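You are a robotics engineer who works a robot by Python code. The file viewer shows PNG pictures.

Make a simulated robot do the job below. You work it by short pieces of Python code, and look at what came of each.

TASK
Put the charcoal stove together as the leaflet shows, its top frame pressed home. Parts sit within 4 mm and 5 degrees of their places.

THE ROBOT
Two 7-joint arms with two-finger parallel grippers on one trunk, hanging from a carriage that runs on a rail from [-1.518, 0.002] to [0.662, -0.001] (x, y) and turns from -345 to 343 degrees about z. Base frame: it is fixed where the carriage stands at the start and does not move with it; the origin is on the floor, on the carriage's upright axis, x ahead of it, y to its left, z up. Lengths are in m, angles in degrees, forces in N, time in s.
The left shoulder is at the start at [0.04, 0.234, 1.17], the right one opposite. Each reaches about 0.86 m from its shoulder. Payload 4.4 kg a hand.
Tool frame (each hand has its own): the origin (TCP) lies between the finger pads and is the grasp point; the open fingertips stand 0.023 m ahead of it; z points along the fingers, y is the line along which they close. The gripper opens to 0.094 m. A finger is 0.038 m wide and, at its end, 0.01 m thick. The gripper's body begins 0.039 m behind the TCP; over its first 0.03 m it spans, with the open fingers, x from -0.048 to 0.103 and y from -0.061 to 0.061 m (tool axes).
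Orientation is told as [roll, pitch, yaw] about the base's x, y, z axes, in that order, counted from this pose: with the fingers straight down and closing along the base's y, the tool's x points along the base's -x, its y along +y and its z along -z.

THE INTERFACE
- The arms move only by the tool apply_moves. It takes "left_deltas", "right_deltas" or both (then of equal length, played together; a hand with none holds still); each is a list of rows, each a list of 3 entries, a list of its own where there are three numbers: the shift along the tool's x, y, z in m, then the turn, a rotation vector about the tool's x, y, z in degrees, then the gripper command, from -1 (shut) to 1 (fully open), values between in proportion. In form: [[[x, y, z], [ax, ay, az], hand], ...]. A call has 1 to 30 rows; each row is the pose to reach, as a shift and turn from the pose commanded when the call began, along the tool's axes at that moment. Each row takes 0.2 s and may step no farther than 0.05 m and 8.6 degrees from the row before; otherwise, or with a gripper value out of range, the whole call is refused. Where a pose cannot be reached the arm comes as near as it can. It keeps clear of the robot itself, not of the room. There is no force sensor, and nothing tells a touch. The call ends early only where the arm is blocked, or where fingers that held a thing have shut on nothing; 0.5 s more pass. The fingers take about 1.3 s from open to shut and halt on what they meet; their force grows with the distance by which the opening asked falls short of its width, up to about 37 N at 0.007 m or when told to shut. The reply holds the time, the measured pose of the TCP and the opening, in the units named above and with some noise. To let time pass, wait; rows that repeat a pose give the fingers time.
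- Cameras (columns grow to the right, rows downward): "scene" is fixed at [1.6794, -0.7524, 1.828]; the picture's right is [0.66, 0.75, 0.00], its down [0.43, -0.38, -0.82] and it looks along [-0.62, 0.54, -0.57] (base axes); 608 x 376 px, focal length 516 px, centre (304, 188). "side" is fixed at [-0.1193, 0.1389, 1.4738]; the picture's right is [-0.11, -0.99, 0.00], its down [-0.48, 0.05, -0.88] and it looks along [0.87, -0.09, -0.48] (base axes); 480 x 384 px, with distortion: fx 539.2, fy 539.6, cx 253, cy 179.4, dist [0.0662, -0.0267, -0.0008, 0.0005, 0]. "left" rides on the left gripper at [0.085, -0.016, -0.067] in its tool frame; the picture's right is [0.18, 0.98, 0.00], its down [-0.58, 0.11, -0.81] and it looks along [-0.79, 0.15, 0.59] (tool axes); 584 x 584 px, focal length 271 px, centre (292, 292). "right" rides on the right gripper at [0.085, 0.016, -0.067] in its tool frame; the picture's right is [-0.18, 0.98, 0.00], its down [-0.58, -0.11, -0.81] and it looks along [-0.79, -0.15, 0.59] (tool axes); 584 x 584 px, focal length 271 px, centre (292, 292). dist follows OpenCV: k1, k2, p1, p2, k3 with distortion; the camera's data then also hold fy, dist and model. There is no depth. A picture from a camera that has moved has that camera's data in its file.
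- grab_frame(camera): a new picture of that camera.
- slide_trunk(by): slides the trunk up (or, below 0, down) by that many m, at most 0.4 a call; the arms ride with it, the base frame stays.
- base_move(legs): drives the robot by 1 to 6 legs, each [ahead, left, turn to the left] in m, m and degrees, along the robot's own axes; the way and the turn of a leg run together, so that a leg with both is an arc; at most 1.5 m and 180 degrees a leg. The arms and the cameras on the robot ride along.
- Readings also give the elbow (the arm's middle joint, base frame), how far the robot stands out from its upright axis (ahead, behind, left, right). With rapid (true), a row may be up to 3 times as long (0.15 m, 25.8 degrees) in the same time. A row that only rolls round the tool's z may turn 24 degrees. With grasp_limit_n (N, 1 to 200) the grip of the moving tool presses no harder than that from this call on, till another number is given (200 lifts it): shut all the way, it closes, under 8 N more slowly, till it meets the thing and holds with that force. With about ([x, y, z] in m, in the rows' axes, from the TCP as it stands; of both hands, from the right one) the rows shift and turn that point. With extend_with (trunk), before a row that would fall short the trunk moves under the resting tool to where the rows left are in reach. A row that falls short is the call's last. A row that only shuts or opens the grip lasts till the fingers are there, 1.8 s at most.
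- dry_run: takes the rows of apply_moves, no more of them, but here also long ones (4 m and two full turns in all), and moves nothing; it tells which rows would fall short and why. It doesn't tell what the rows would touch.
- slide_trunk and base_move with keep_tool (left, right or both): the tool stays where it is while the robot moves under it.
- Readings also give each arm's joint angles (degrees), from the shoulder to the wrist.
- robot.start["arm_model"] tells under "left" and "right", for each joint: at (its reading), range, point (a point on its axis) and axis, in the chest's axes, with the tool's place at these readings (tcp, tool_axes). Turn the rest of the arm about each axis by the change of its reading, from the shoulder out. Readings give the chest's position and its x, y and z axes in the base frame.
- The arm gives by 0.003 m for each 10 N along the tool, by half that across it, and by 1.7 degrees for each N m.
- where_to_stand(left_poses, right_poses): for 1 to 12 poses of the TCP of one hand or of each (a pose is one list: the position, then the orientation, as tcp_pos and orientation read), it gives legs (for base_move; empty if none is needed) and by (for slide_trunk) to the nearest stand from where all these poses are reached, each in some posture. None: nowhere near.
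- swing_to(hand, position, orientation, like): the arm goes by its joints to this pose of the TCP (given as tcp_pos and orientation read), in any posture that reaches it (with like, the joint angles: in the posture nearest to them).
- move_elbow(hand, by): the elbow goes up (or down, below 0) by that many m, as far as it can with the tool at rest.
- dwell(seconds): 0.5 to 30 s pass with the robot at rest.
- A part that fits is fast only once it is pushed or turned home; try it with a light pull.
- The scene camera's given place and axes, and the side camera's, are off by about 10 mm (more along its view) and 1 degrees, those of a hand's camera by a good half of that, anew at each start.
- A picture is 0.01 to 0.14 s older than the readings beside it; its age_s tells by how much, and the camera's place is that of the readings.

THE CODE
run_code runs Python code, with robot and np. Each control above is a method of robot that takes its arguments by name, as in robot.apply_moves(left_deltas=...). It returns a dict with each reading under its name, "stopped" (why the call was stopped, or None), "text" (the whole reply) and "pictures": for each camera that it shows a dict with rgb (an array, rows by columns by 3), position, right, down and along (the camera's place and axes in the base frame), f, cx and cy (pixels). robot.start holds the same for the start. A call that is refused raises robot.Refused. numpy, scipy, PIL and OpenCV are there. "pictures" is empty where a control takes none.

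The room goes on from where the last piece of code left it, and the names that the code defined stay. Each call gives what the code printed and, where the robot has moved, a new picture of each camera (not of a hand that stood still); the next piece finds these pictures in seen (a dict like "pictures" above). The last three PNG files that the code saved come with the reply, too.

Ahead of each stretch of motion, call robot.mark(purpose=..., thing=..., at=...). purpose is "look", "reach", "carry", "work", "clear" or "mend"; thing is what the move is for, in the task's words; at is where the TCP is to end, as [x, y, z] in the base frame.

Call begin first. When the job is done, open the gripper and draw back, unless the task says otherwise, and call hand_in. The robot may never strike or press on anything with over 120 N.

Request:
begin()

```text
The code runs in /workdir/runs/start0.
time: 0.0
left_tcp_pos: [0.5513, 0.219, 1.253]
left_orientation: [0.0, -0.1, -0.1]
left_finger_gap: 0.0941
left_joint angles: [106.9, 35.8, -75.8, 82.8, 101.8, -115.2, 51.4]
left_elbow: [0.3436, 0.4283, 1.2713]
right_tcp_pos: [0.5382, -0.2739, 1.1743]
right_orientation: [0.0, 0.1, 0.2]
right_finger_gap: 0.0942
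right_joint angles: [93.0, 45.0, -66.8, 93.6, 94.0, -115.2, 49.9]
right_elbow: [0.325, -0.4813, 1.2002]
trunk travel left (down, up): [-0.307, 0.463]
robot x, y, heading: [-0.0019, -0.0009, -0.2]
stands out: [0.606, 0.094, 0.507, 0.56]
chest position: [-0.0002, 0.0009, 1.1687]
chest axes: [[1.0, 0.0, 0.0], [0.0, 1.0, 0.0], [0.0, 0.0, 1.0]]
at 0 s; pictures: scene, right, left, side
```

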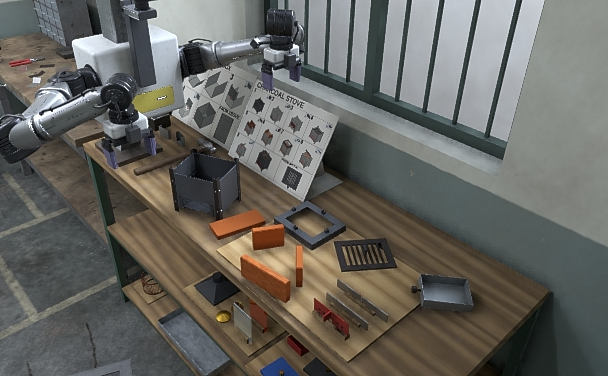

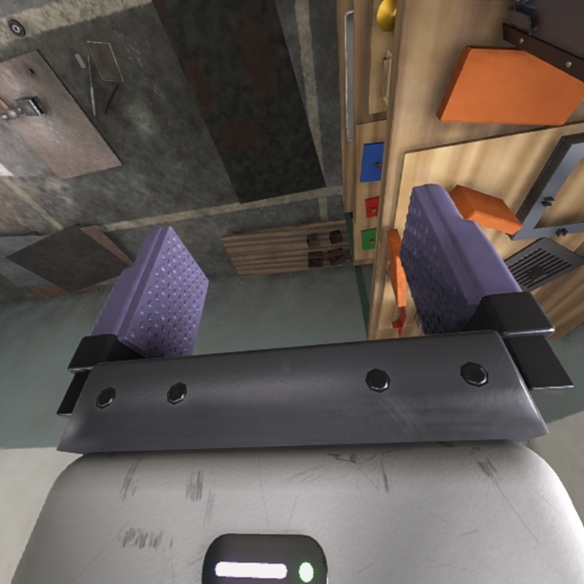

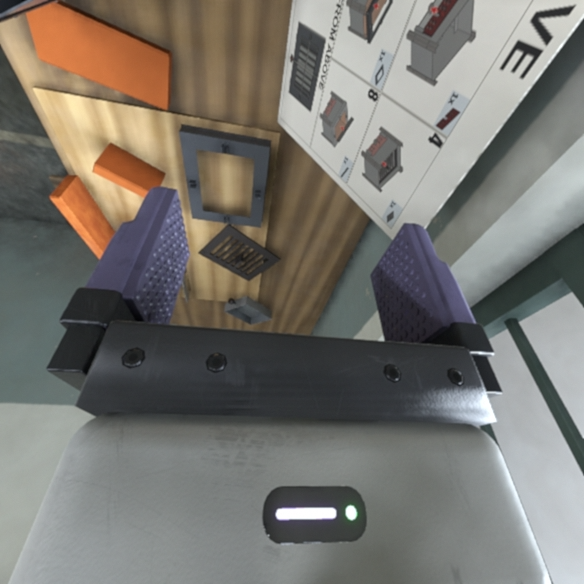

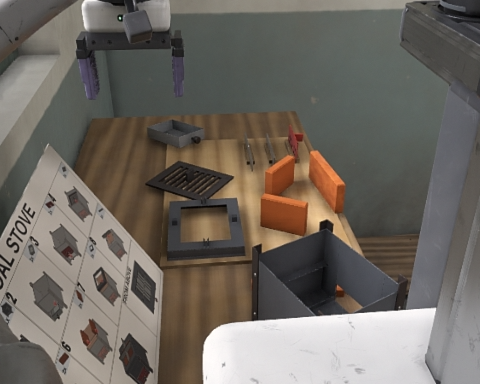

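```python
import cv2, os, json
from PIL import Image
st=robot.start
print({k:v for k,v in st.items() if k not in('pictures','text')})
for k,p in st['pictures'].items():
    print(k,{a:(b if a!='rgb' else b.shape) for a,b in p.items()})
def save(a,name,crop=None,s=1,rot=0):
    a=np.asarray(a)
    if a.dtype!=np.uint8: a=np.clip(a,0,255).astype(np.uint8)
    if crop: a=a[crop[1]:crop[3],crop[0]:crop[2]]
    a=cv2.resize(a,None,fx=s,fy=s,interpolation=cv2.INTER_CUBIC)
    if rot: a=np.rot90(a,rot)
    Image.fromarray(np.ascontiguousarray(a)).save(name)
r=robot.grab_frame(camera='scene')
print(r.keys(), r['text'])
save(st['pictures']['scene']['rgb'],'a.png',(150,50,370,230),6)
save(st['pictures']['side']['rgb'],'b.png',(0,130,200,384),5)
save(st['pictures']['left']['rgb'],'c.png',(260,0,584,260),4,2)
```

```text
{'stopped': None, 'time': 0.0, 'left_tcp_pos': [0.5513, 0.219, 1.253], 'left_orientation': [0.0, -0.1, -0.1], 'left_finger_gap': 0.0941, 'left_joint angles': [106.9, 35.8, -75.8, 82.8, 101.8, -115.2, 51.4], 'left_elbow': [0.3436, 0.4283, 1.2713], 'right_tcp_pos': [0.5382, -0.2739, 1.1743], 'right_orientation': [0.0, 0.1, 0.2], 'right_finger_gap': 0.0942, 'right_joint angles': [93.0, 45.0, -66.8, 93.6, 94.0, -115.2, 49.9], 'right_elbow': [0.325, -0.4813, 1.2002], 'trunk travel left (down, up)': [-0.307, 0.463], 'robot x, y, heading': [-0.0019, -0.0009, -0.2], 'stands out': [0.606, 0.094, 0.507, 0.56], 'chest position': [-0.0002, 0.0009, 1.1687], 'chest axes': [[1.0, 0.0, 0.0], [0.0, 1.0, 0.0], [0.0, 0.0, 1.0]], 'arm_model': {'left': {'at': [106.91, 35.75, -75.84, 82.82, 101.76, -115.17, 51.44], 'range': [[-66.0, 170.0], [-23.0, 147.0], [-147.0, 147.0], [2.0, 144.0], [-164.0, 164.0], [-115.0, 115.0], [-172.0, 172.0]], 'point': [[0.04, 0.1614, 0.0], [0.04, 0.2344, 0.0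], [0.1272, 0.3, 0.0265], [0.3455, 0.4286, 0.1009], [0.4265, 0.376, 0.151], [0.5514, 0.2194, 0.2451], [0.5514, 0.2194, 0.1901]], 'axis': [[0.0, -1.0, 0.0], [-0.2909, 0.0, 0.9568], [-0.7764, -0.5843, -0.2361], [0.4188, -0.1985, -0.8861], [-0.5642, 0.7077, -0.4252], [-0.782, -0.6233, 0.0001], [0.0001, 0.0, 1.0]], 'slides': [False, False, False, False, False, False, False], 'tcp': [0.5514, 0.2194, 0.0831], 'tool_axes': [[-1.0, -0.0001, 0.0001], [-0.0001, 1.0, 0.0], [-0.0001, 0.0, -1.0]]}, 'right': {'at': [92.99, 44.96, -66.82, 93.58, 94.03, -115.17, 49.89], 'range': [[-66.0, 170.0], [-23.0, 147.0], [-147.0, 147.0], [2.0, 144.0], [-164.0, 164.0], [-115.0, 115.0], [-172.0, 172.0]], 'point': [[0.04, -0.1614, 0.0], [0.04, -0.2343, 0.0], [0.1194, -0.3137, 0.0042], [0.3243, -0.4787, 0.0272], [0.4083, -0.4272, 0.0733], [0.5373, -0.2738, 0.1671], [0.5372, -0.2738, 0.1121]], 'axis': [[0.0, -1.0, 0.0], [0.0521, 0.0, -0.9986], [0.7066, -0.7067, 0.0369], [-0.3257, -0.2785, 0.9035], [0.5829, 0.6933, 0.4238], [0.7655, -0.6435, -0.0002], [-0.0012, -0.0011, -1.0]], 'slides': [False, False, False, False, False, False, False], 'tcp': [0.5371, -0.274, 0.0051], 'tool_axes': [[-1.0, -0.001, 0.0012], [-0.001, 1.0, -0.0011], [-0.0012, -0.0011, -1.0]]}}}
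scene {'position': array([ 1.6794, -0.7524,  1.828 ]), 'right': array([0.6609, 0.7505, 0.    ]), 'down': array([ 0.4269, -0.376 , -0.8224]), 'along': array([-0.6172,  0.5435, -0.5689]), 'f': 516.5, 'cx': 304.0, 'cy': 188.0, 'age_s': 0.045, 'rgb': (376, 608, 3)}
right {'position': array([ 0.4536, -0.2582,  1.244 ]), 'right': array([ 0.1844,  0.9828, -0.0015]), 'down': array([ 0.5823, -0.108 ,  0.8057]), 'along': array([ 0.7917, -0.1495, -0.5922]), 'f': 271.3, 'cx': 292.0, 'cy': 292.0, 'age_s': 0.051, 'rgb': (584, 584, 3)}
left {'position': array([0.4679, 0.2041, 1.3183]), 'right': array([-0.1836,  0.983 , -0.0023]), 'down': array([0.5814, 0.1105, 0.8061]), 'along': array([ 0.7926,  0.1466, -0.5919]), 'f': 271.3, 'cx': 292.0, 'cy': 292.0, 'age_s': 0.025, 'rgb': (584, 584, 3)}
side {'position': array([-0.1193,  0.1389,  1.4738]), 'right': array([-0.1071, -0.9943,  0.    ]), 'down': array([-0.4809,  0.0518, -0.8752]), 'along': array([ 0.8702, -0.0937, -0.4837]), 'f': 539.2, 'cx': 253.0, 'cy': 179.4, 'fy': 539.6, 'dist': array([ 0.0662, -0.0267, -0.0008,  0.0005,  0.    ]), 'model': 'radial', 'age_s': 0.019, 'rgb': (384, 480, 3)}
dict_keys(['stopped', 'text', 'taken', 'pictures']) taken
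at 0 s; pictures: a.png, b.png, c.png
```

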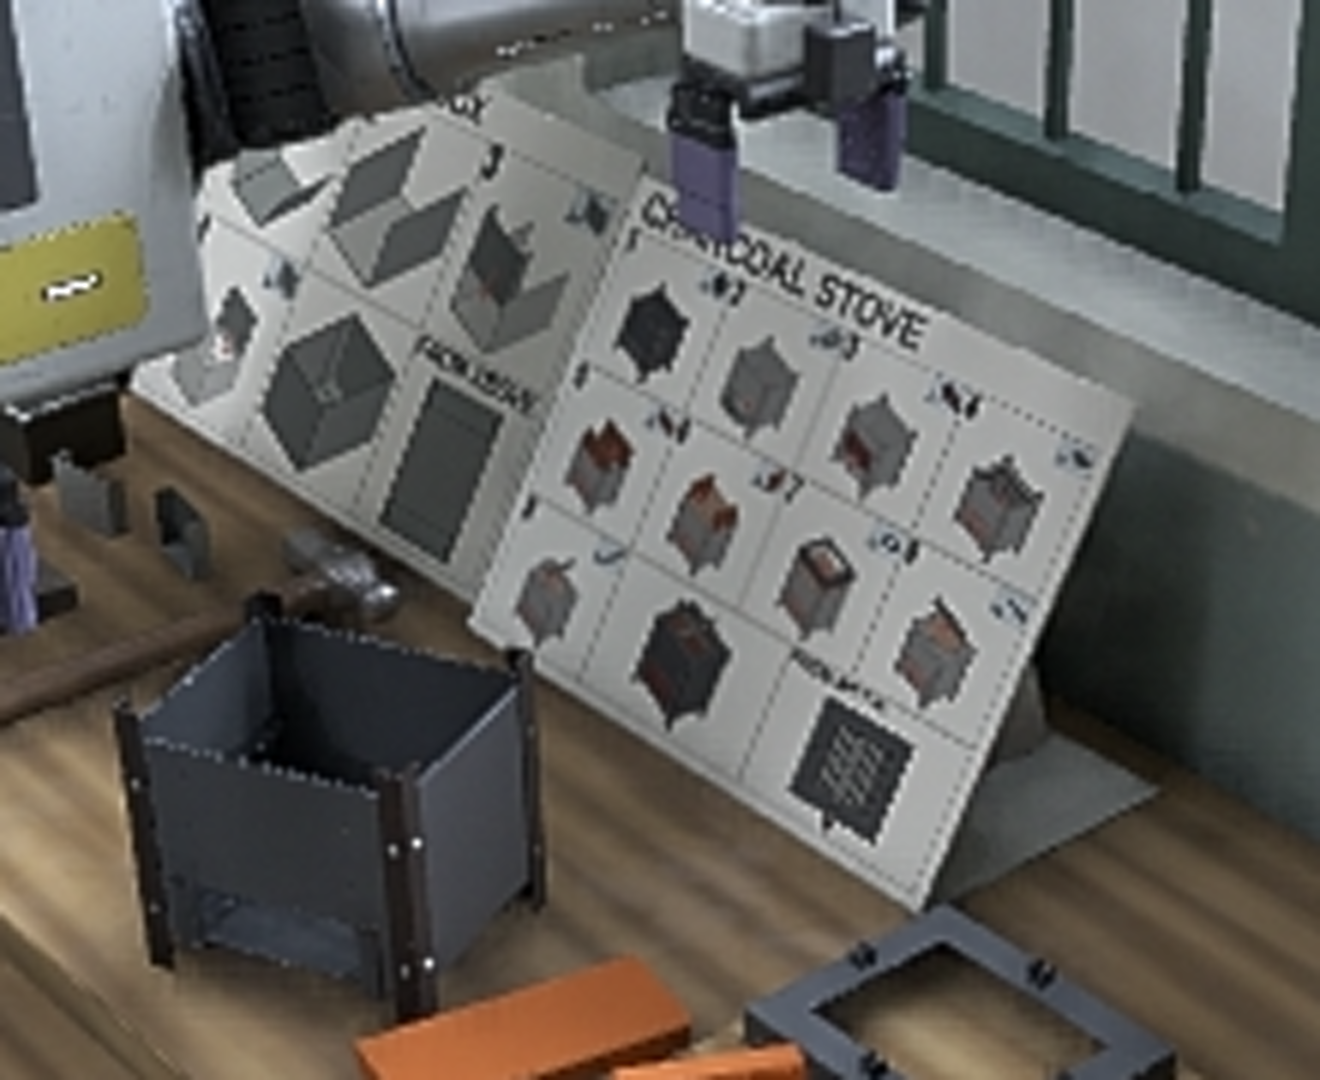

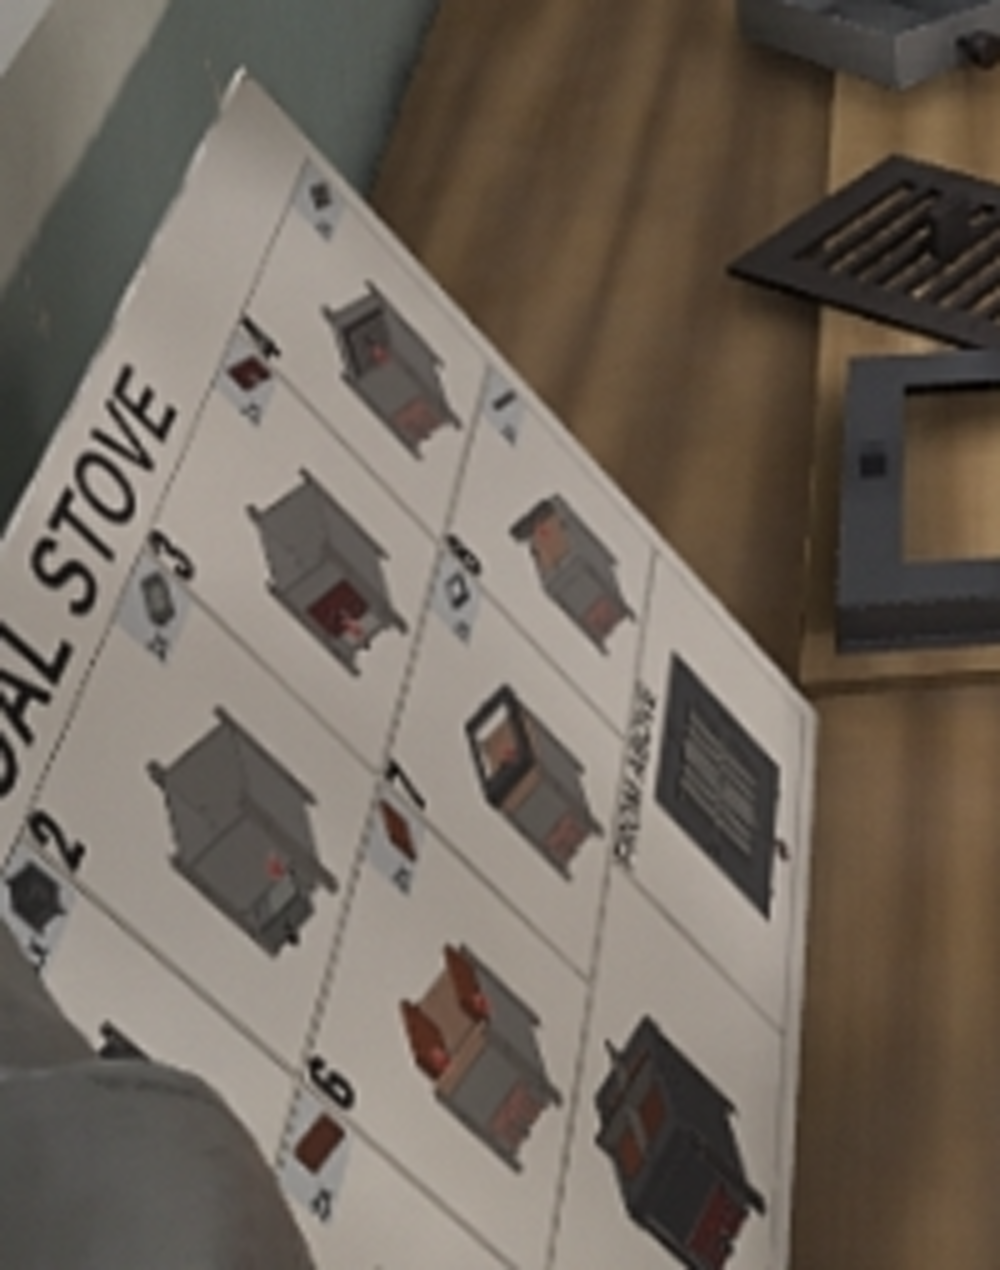

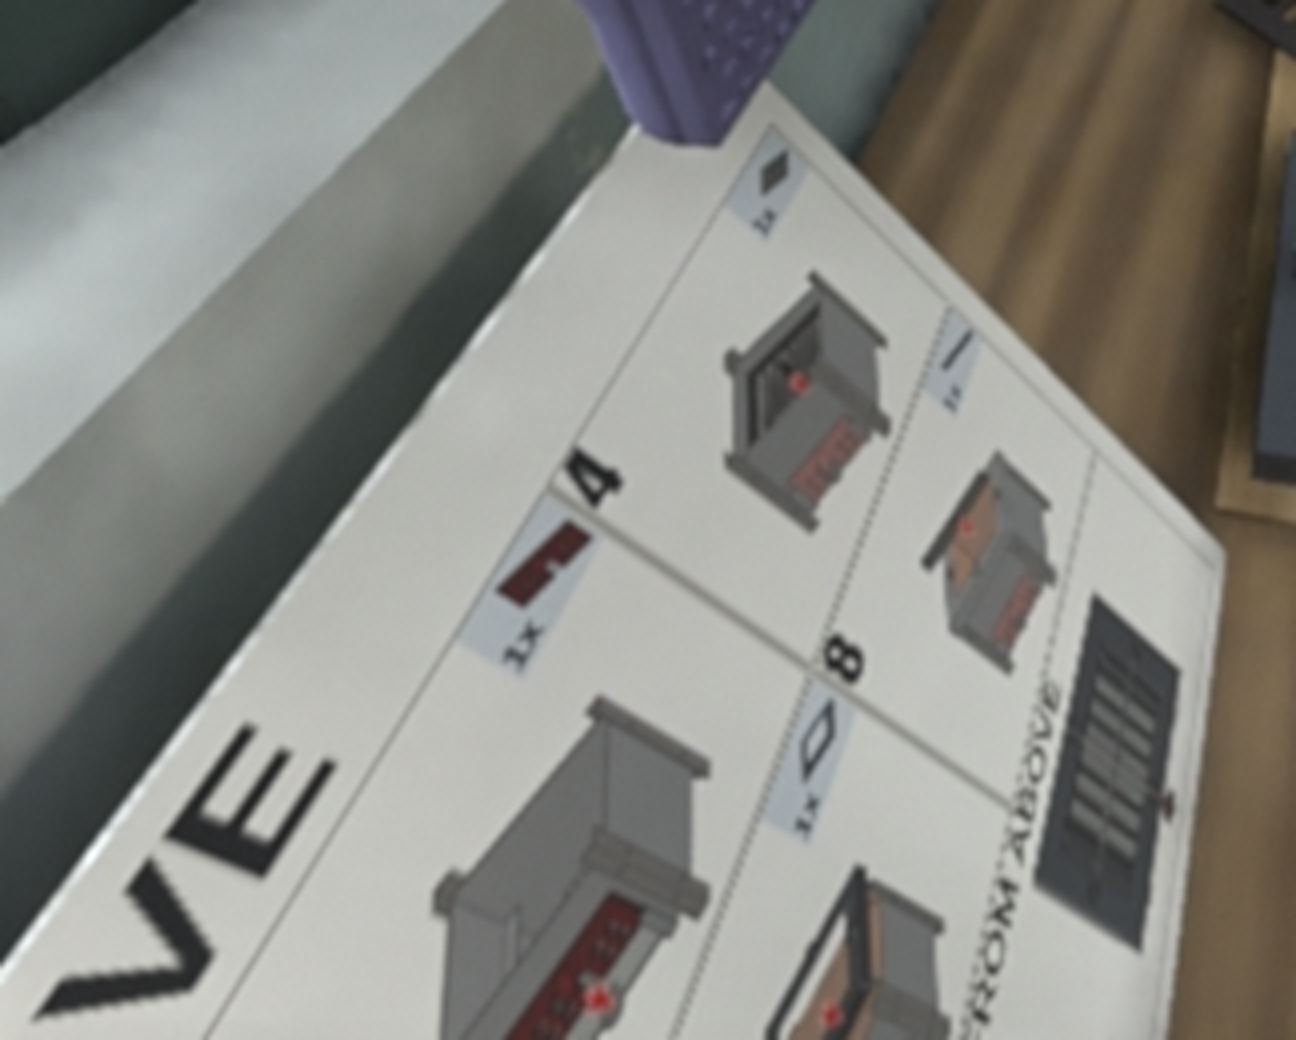

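```python
def grab(cam,n=6):
    ims=[];ps=[]
    for i in range(n):
        p=robot.grab_frame(camera=cam)['pictures'][cam]; ims.append(p['rgb'].astype(np.float32)); ps.append(p)
    q=dict(ps[-1]); q['rgb']=np.mean(ims,0)
    for k in('position','right','down','along'): q[k]=np.mean([p[k] for p in ps],0)
    return q
S0={c:grab(c,10) for c in('scene','side','left','right')}
for c in S0: print(c,{a:b for a,b in S0[c].items() if a!='rgb'})
save(S0['scene']['rgb'],'a.png',(160,140,350,310),7)
save(S0['scene']['rgb'],'b.png',(290,220,490,370),7)
save(S0['side']['rgb'],'c.png',(135,105,425,335),5)
```

```text
scene {'position': array([ 1.6794, -0.7524,  1.828 ]), 'right': array([0.6609, 0.7505, 0.    ]), 'down': array([ 0.4269, -0.376 , -0.8224]), 'along': array([-0.6172,  0.5435, -0.5689]), 'f': 516.5, 'cx': 304.0, 'cy': 188.0, 'age_s': 0.045}
side {'position': array([-0.1193,  0.1389,  1.4738]), 'right': array([-0.1071, -0.9943,  0.    ]), 'down': array([-0.4809,  0.0518, -0.8752]), 'along': array([ 0.8702, -0.0937, -0.4837]), 'f': 539.2, 'cx': 253.0, 'cy': 179.4, 'fy': 539.6, 'dist': array([ 0.0662, -0.0267, -0.0008,  0.0005,  0.    ]), 'model': 'radial', 'age_s': 0.019}
left {'position': array([0.4679, 0.2041, 1.3183]), 'right': array([-0.1836,  0.983 , -0.0023]), 'down': array([0.5814, 0.1105, 0.8061]), 'along': array([ 0.7926,  0.1466, -0.5919]), 'f': 271.3, 'cx': 292.0, 'cy': 292.0, 'age_s': 0.025}
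right {'position': array([ 0.4536, -0.2582,  1.244 ]), 'right': array([ 0.1844,  0.9828, -0.0015]), 'down': array([ 0.5823, -0.108 ,  0.8057]), 'along': array([ 0.7917, -0.1495, -0.5922]), 'f': 271.3, 'cx': 292.0, 'cy': 292.0, 'age_s': 0.051}
at 0 s; pictures: a.png, b.png, c.png
```

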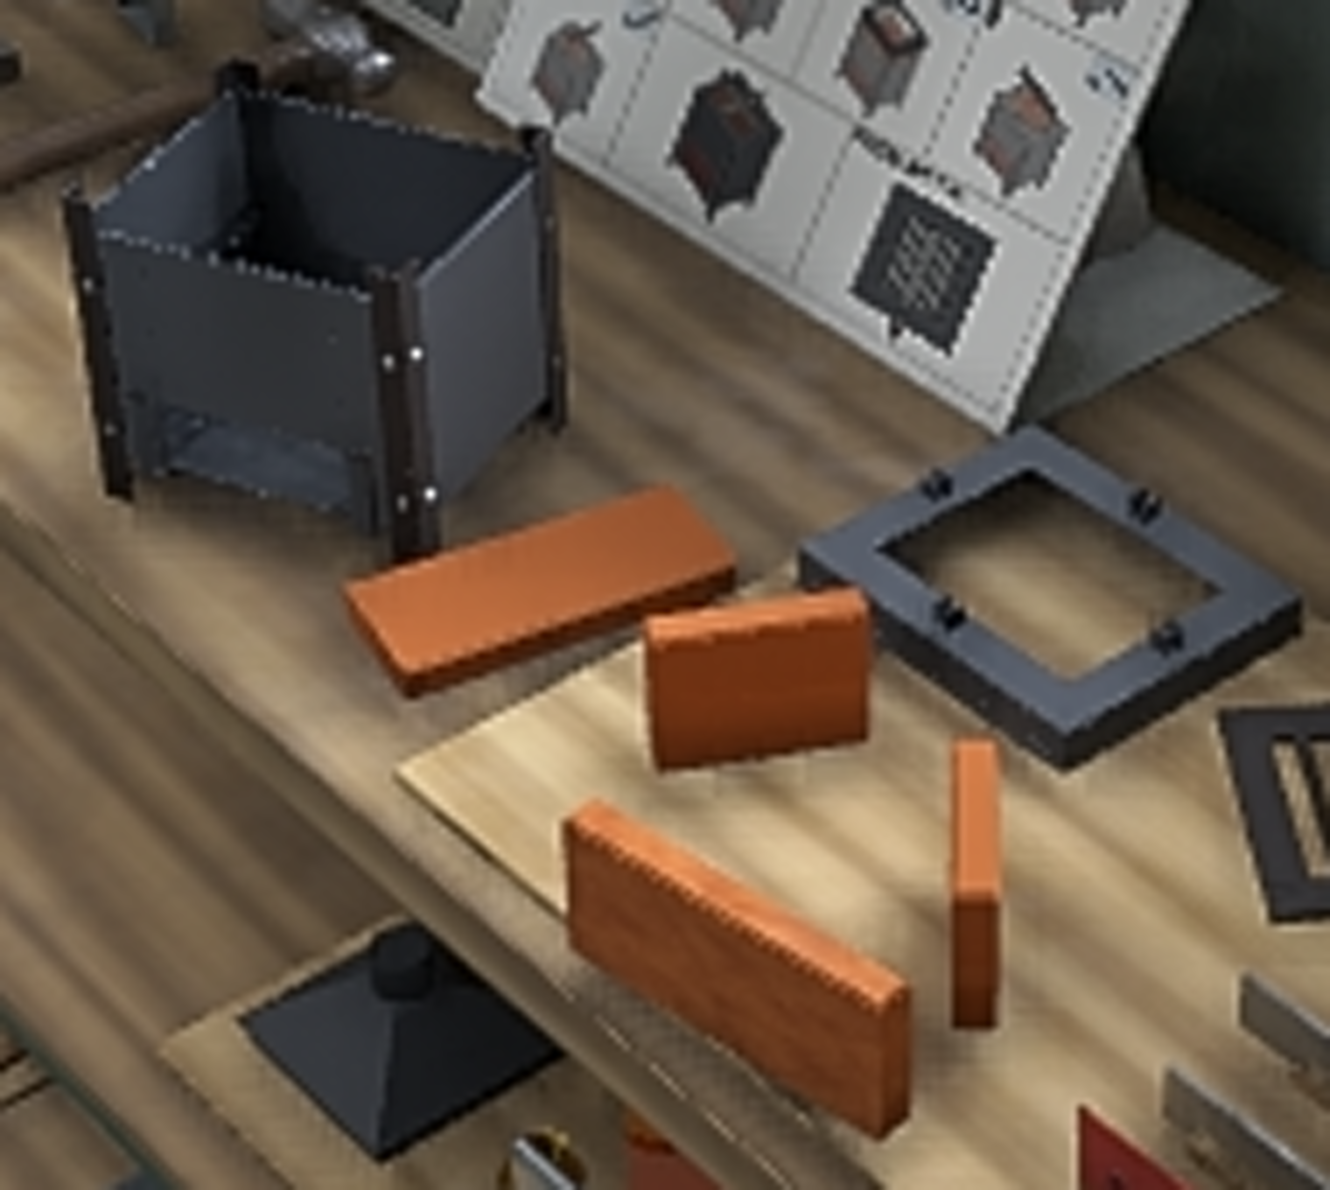

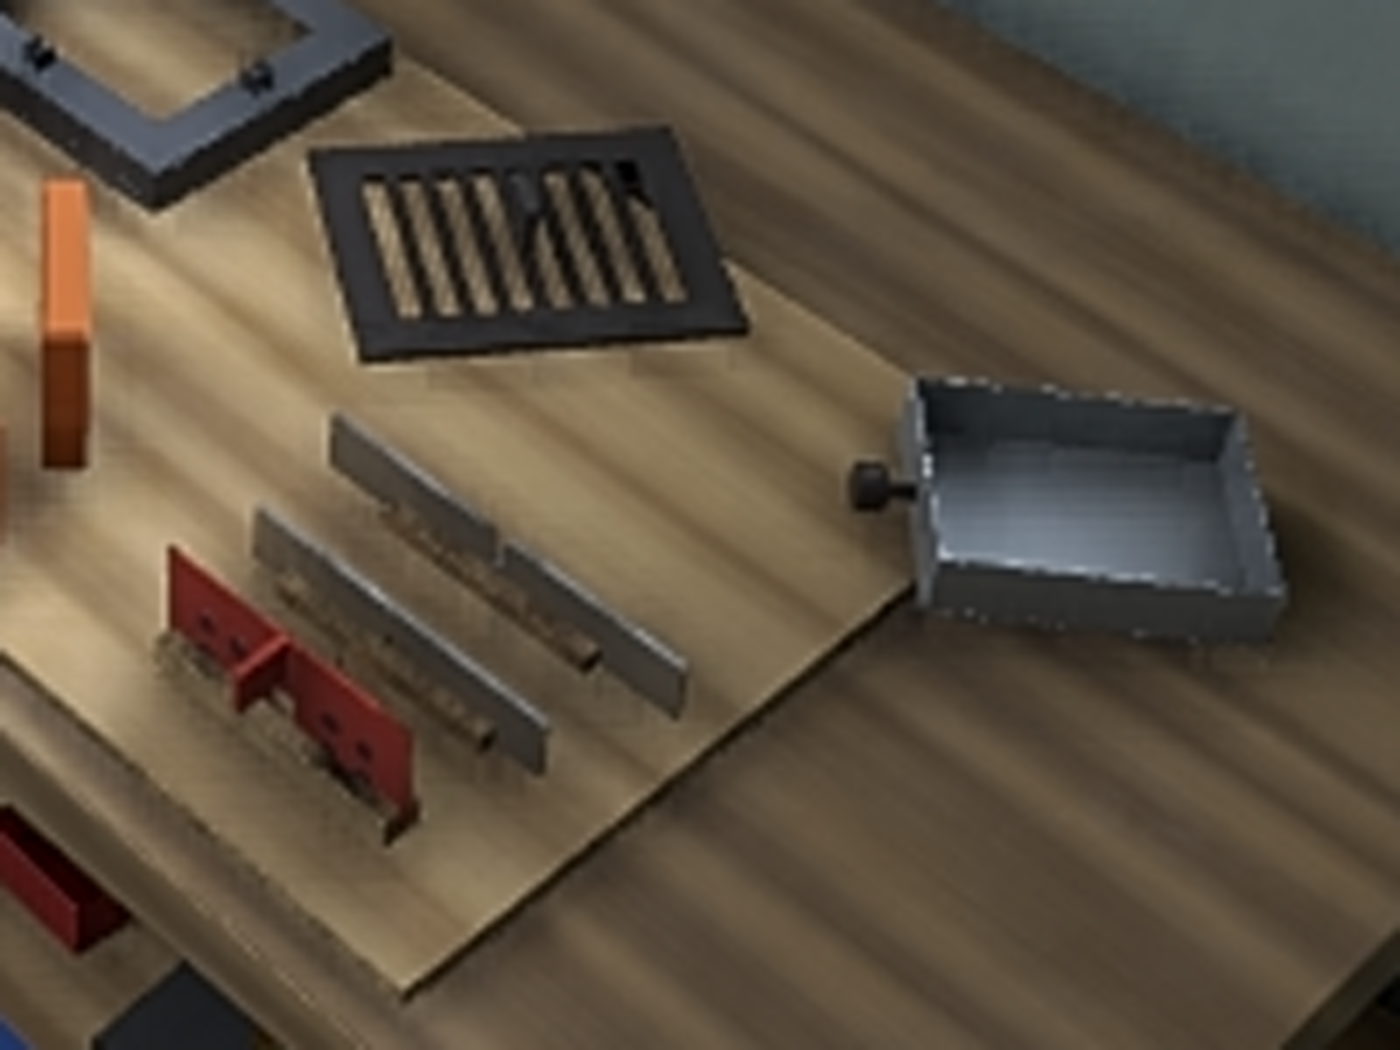

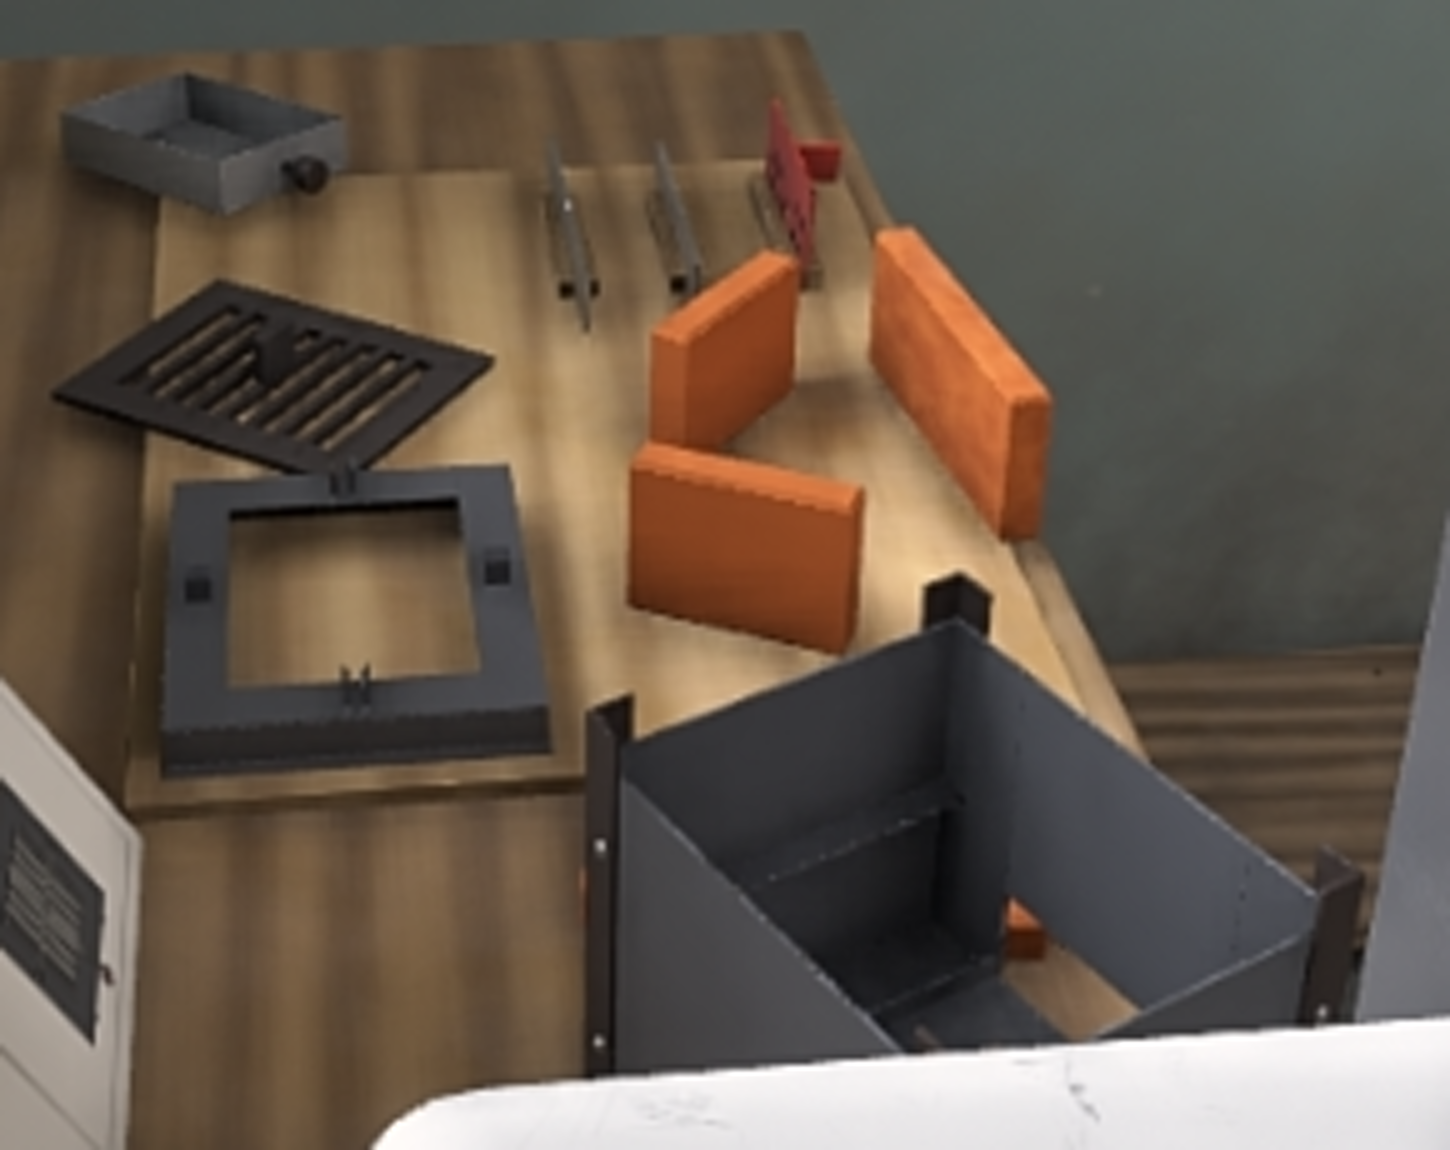

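```python
from scipy.spatial.transform import Rotation as Rot
from scipy.optimize import least_squares
np.set_printoptions(precision=4,suppress=True,linewidth=160)
def camR(c):
    M=np.array([c['right'],c['down'],c['along']],float)
    u,s,vt=np.linalg.svd(M); return u@vt
def proj(c,P):
    P=np.asarray(P,float); q=(P-c['position'])@camR(c).T
    x=q[...,0]/q[...,2]; y=q[...,1]/q[...,2]
    if 'dist' in c:
        k1,k2,p1,p2,k3=c['dist']; r2=x*x+y*y; k=1+k1*r2+k2*r2*r2+k3*r2**3
        x,y=x*k+2*p1*x*y+p2*(r2+2*x*x), y*k+p1*(r2+2*y*y)+2*p2*x*y
    return np.stack([c['f']*x+c['cx'],c.get('fy',c['f'])*y+c['cy']],-1)
def ray(c,uv):
    x=(uv[0]-c['cx'])/c['f']; y=(uv[1]-c['cy'])/c.get('fy',c['f'])
    if 'dist' in c:
        x,y=cv2.undistortPoints(np.array([[[x,y]]],float),np.eye(3),np.array(c['dist'],float))[0,0]
    d=camR(c).T@np.array([x,y,1]); return d/np.linalg.norm(d)
def onz(c,uv,z):
    d=ray(c,uv); return c['position']+d*(z-c['position'][2])/d[2]
def tri(obs):
    A=np.zeros((3,3));b=np.zeros(3)
    for c,uv in obs:
        d=ray(c,uv);M=np.eye(3)-np.outer(d,d);A+=M;b+=M@c['position']
    P=np.linalg.solve(A,b)
    return P,[np.round(proj(c,P)-uv,1) for c,uv in obs]
# continuous pixel coords (pixel i spans i..i+1)
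sa=lambda x,y:np.array([160+x/7,140+y/7]); sb=lambda x,y:np.array([290+x/7,220+y/7]); sc=lambda x,y:np.array([135+x/5,105+y/5])
sc_,sd_=S0['scene'],S0['side']
pairs={'frame far-left':(sa(1303,598),sc(175,484)),'frame near-left':(sa(1033,424),sc(162,730)),'frame near-right':(sa(799,547),sc(549,707)),'frame far-right':(sa(1063,735),sc(509,465)),
'grate a':(sb(308,150),sc(335,478)),'grate b':(sb(668,127),sc(52,395)),'grate c':(sb(749,327),sc(220,279)),'grate d':(sb(361,358),sc(495,357)),
'body in far-right':(sa(397,297),sc(957,620)),'body far-left':(sa(535,165),sc(620,752)),'body near-right':(sa(95,232),sc(1325,905)),
'knob':(sb(870,485),sc(310,175)),'table corner far-left':(np.array([553,291]),np.array([93,118]))}
for k,(a,b) in pairs.items(): print(k,*tri([(sc_,a),(sd_,b)]))
save(S0['left']['rgb'],'a.png',(0,0,320,340),4)
save(S0['right']['rgb'],'b.png',(360,0,584,340),4)
save(S0['scene']['rgb'],'c.png',(0,0,320,200),4)
```

```text
frame far-left [0.8563 0.1795 0.8641] [array([ 9.2, -7.4]), array([14.4,  9.1])]
frame near-left [0.685  0.1782 0.8632] [array([ 9.2, -6.7]), array([17.4, 10. ])]
frame near-right [0.6916 0.0356 0.8623] [array([ 9.9, -5.3]), array([16.7,  7.7])]
frame far-right [0.8609 0.0374 0.8655] [array([10.2, -6.4]), array([14.3,  7.4])]
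grate a [0.8771 0.1112 0.8513] [array([10. , -7.2]), array([14.5,  8.4])]
grate b [0.9614 0.2391 0.8499] [array([ 9.1, -8.1]), array([13.3,  9.2])]
grate c [1.0674 0.1653 0.8529] [array([ 9.6, -8.1]), array([11.8,  8.1])]
grate d [0.9823 0.0356 0.8519] [array([10.2, -6.8]), array([12.5,  6.9])]
body in far-right [ 0.5722 -0.0829  0.9795] [array([ 9.9, -3.4]), array([18.5,  6. ])]
body far-left [0.513  0.0309 0.976 ] [array([ 9.6, -4.6]), array([20.8,  9. ])]
body near-right [ 0.4411 -0.1555  0.9722] [array([ 9. , -1.3]), array([20. ,  4.1])]
knob [1.1605 0.1205 0.8653] [array([ 9.8, -8.2]), array([10.6,  7.3])]
table corner far-left [1.3893 0.4215 0.8388] [array([  9. , -10.1]), array([9.5, 8.6])]
at 0 s; pictures: a.png, b.png, c.png
```

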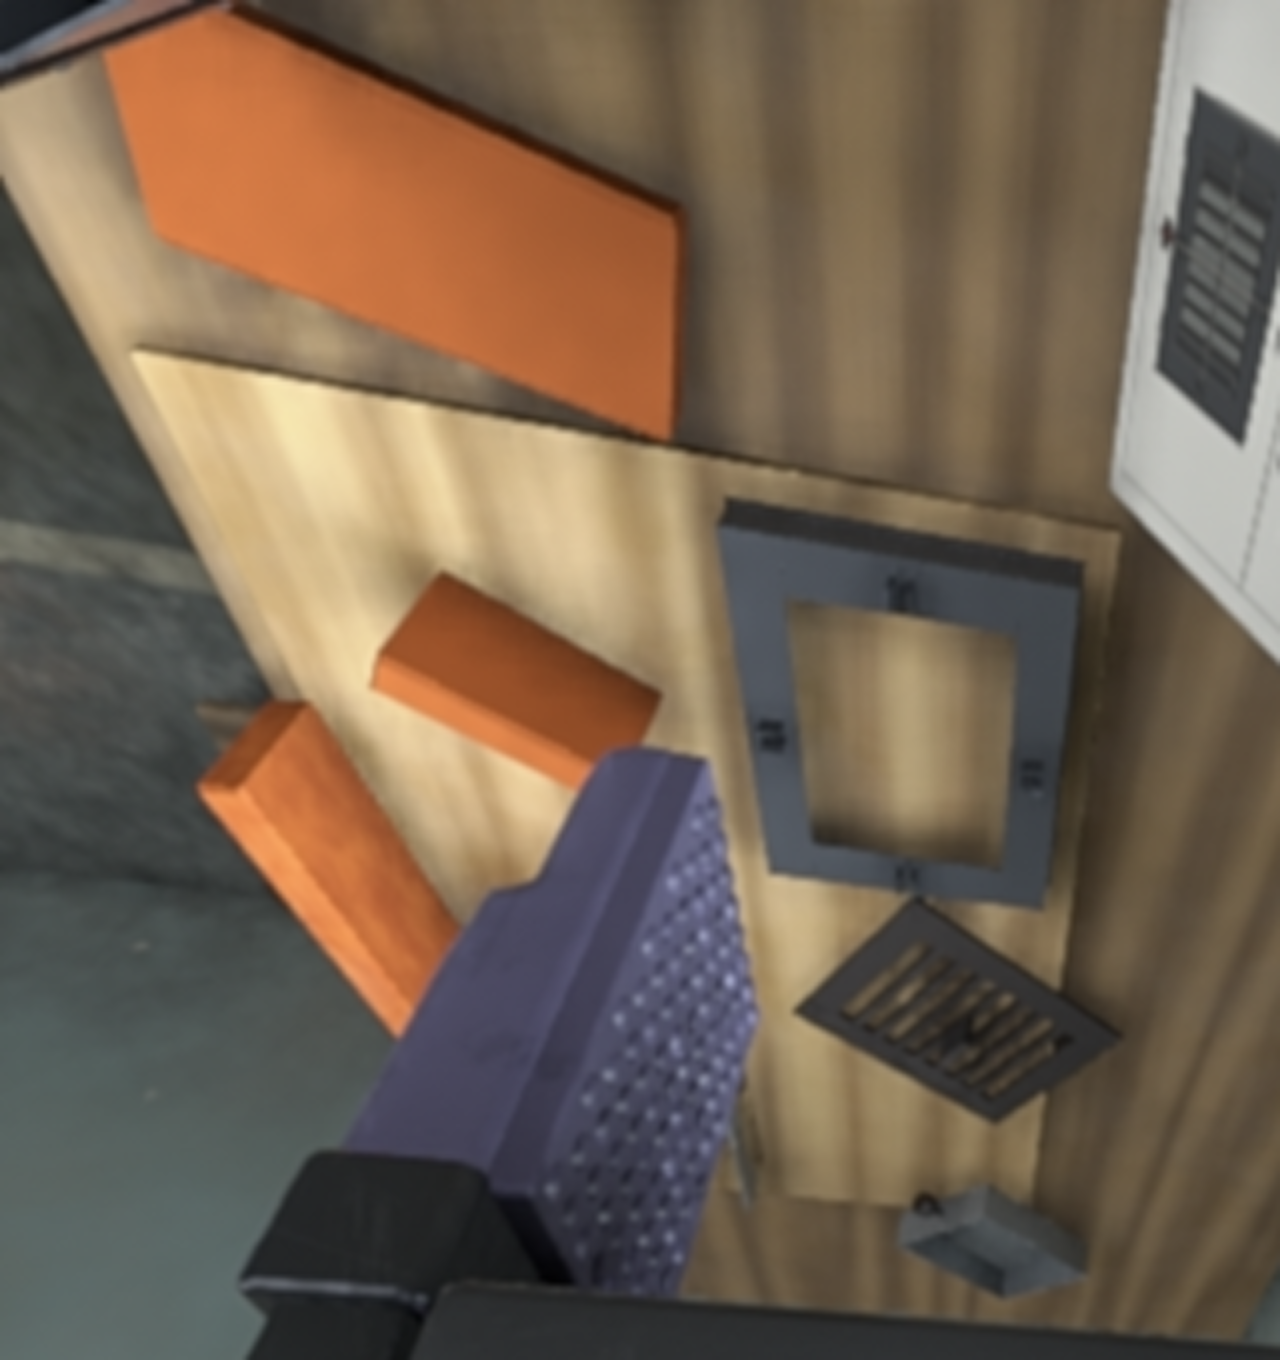

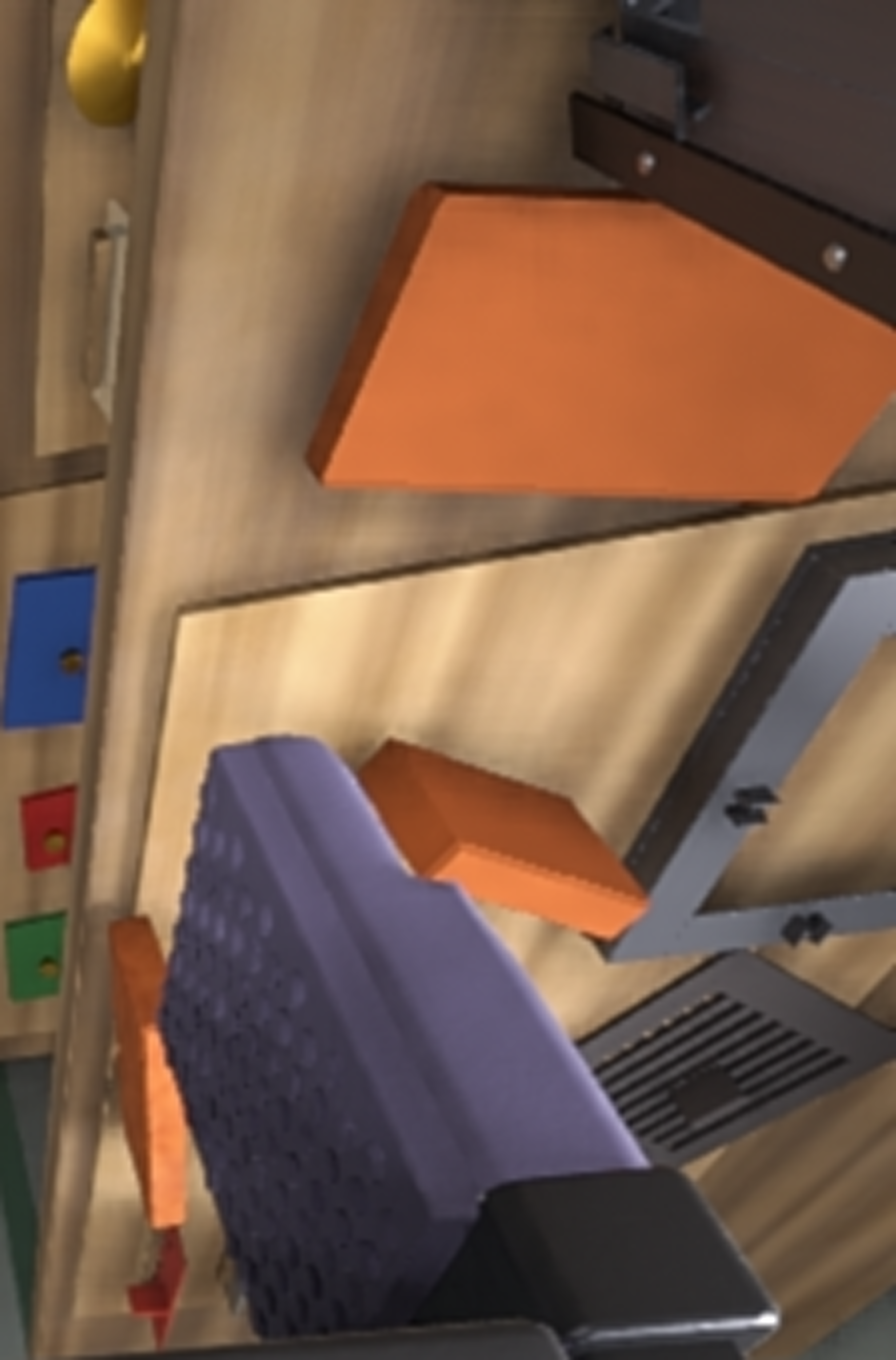

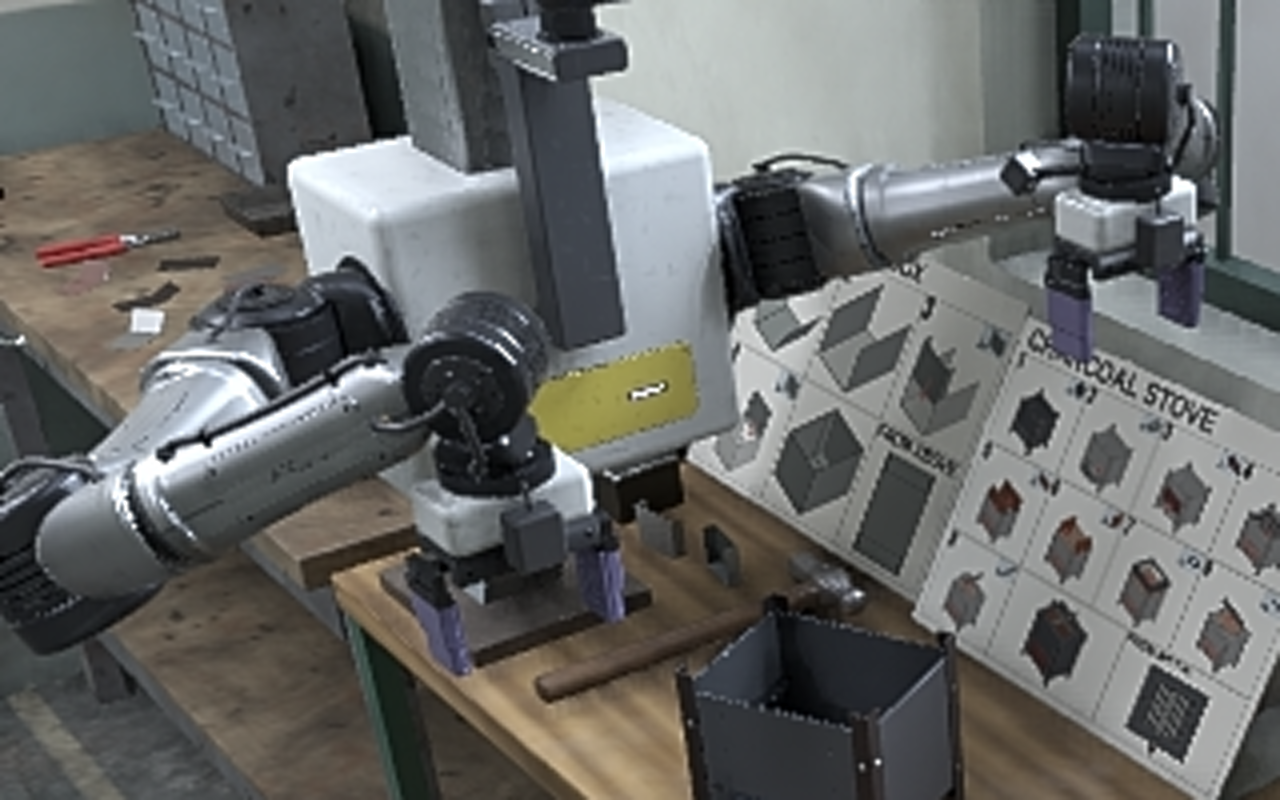

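```python
def view(c,name,crop,s,pts=None,lines=None,gam=1.0,grid=True,ret=False):
    a=np.asarray(c['rgb'],np.float32)[crop[1]:crop[3],crop[0]:crop[2]]
    a=255*(np.clip(a,0,255)/255)**gam
    a=np.clip(cv2.resize(a,None,fx=s,fy=s,interpolation=cv2.INTER_CUBIC),0,255).astype(np.uint8).copy()
    o=np.array(crop[:2])
    if lines is not None:
        for L in lines:
            t=np.linspace(0,1,12)[:,None]; P=np.array(L[0])*(1-t)+np.array(L[1])*t
            ok=((P-c['position'])@c['along'])>0.01
            uv=((proj(c,P[ok])-o)*s-0.5)
            if len(uv)>1: cv2.polylines(a,[np.round(np.clip(uv,-1e5,1e5)*16).astype(np.int32)],False,L[2] if len(L)>2 else (0,255,0),1,cv2.LINE_AA,4)
    if pts is not None:
        for P in pts:
            uv=(proj(c,P)-o)*s-0.5
            cv2.drawMarker(a,(int(round(uv[0])),int(round(uv[1]))),(0,255,255),cv2.MARKER_CROSS,9,1)
    if ret: return a
    Image.fromarray(a).save(name)
def box(c,R,h):
    c=np.array(c,float);L=[]
    for ax in range(3):
        o=[i for i in range(3) if i!=ax]
        for s1 in(-1,1):
            for s2 in(-1,1):
                a=np.zeros(3);a[o[0]]=s1*h[o[0]];a[o[1]]=s2*h[o[1]];b=a.copy();a[ax]=-h[ax];b[ax]=h[ax]
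                L.append((c+R@a,c+R@b))
    return L
I3=np.eye(3)
fl=[]
for t in([0.5513,0.2198,1.2522],[0.5375,-0.2735,1.174]):
    for s in(-1,1): fl+=box(np.array(t)+[0,s*0.052,0],I3,[0.019,0.005,0.023])
view(S0['side'],'a.png',(60,0,210,110),8,lines=fl)
view(S0['scene'],'b.png',(240,30,330,110),10,lines=fl)
view(S0['scene'],'c.png',(90,110,180,190),10,lines=fl)
```

```text
at 0 s; pictures: a.png, b.png, c.png
```

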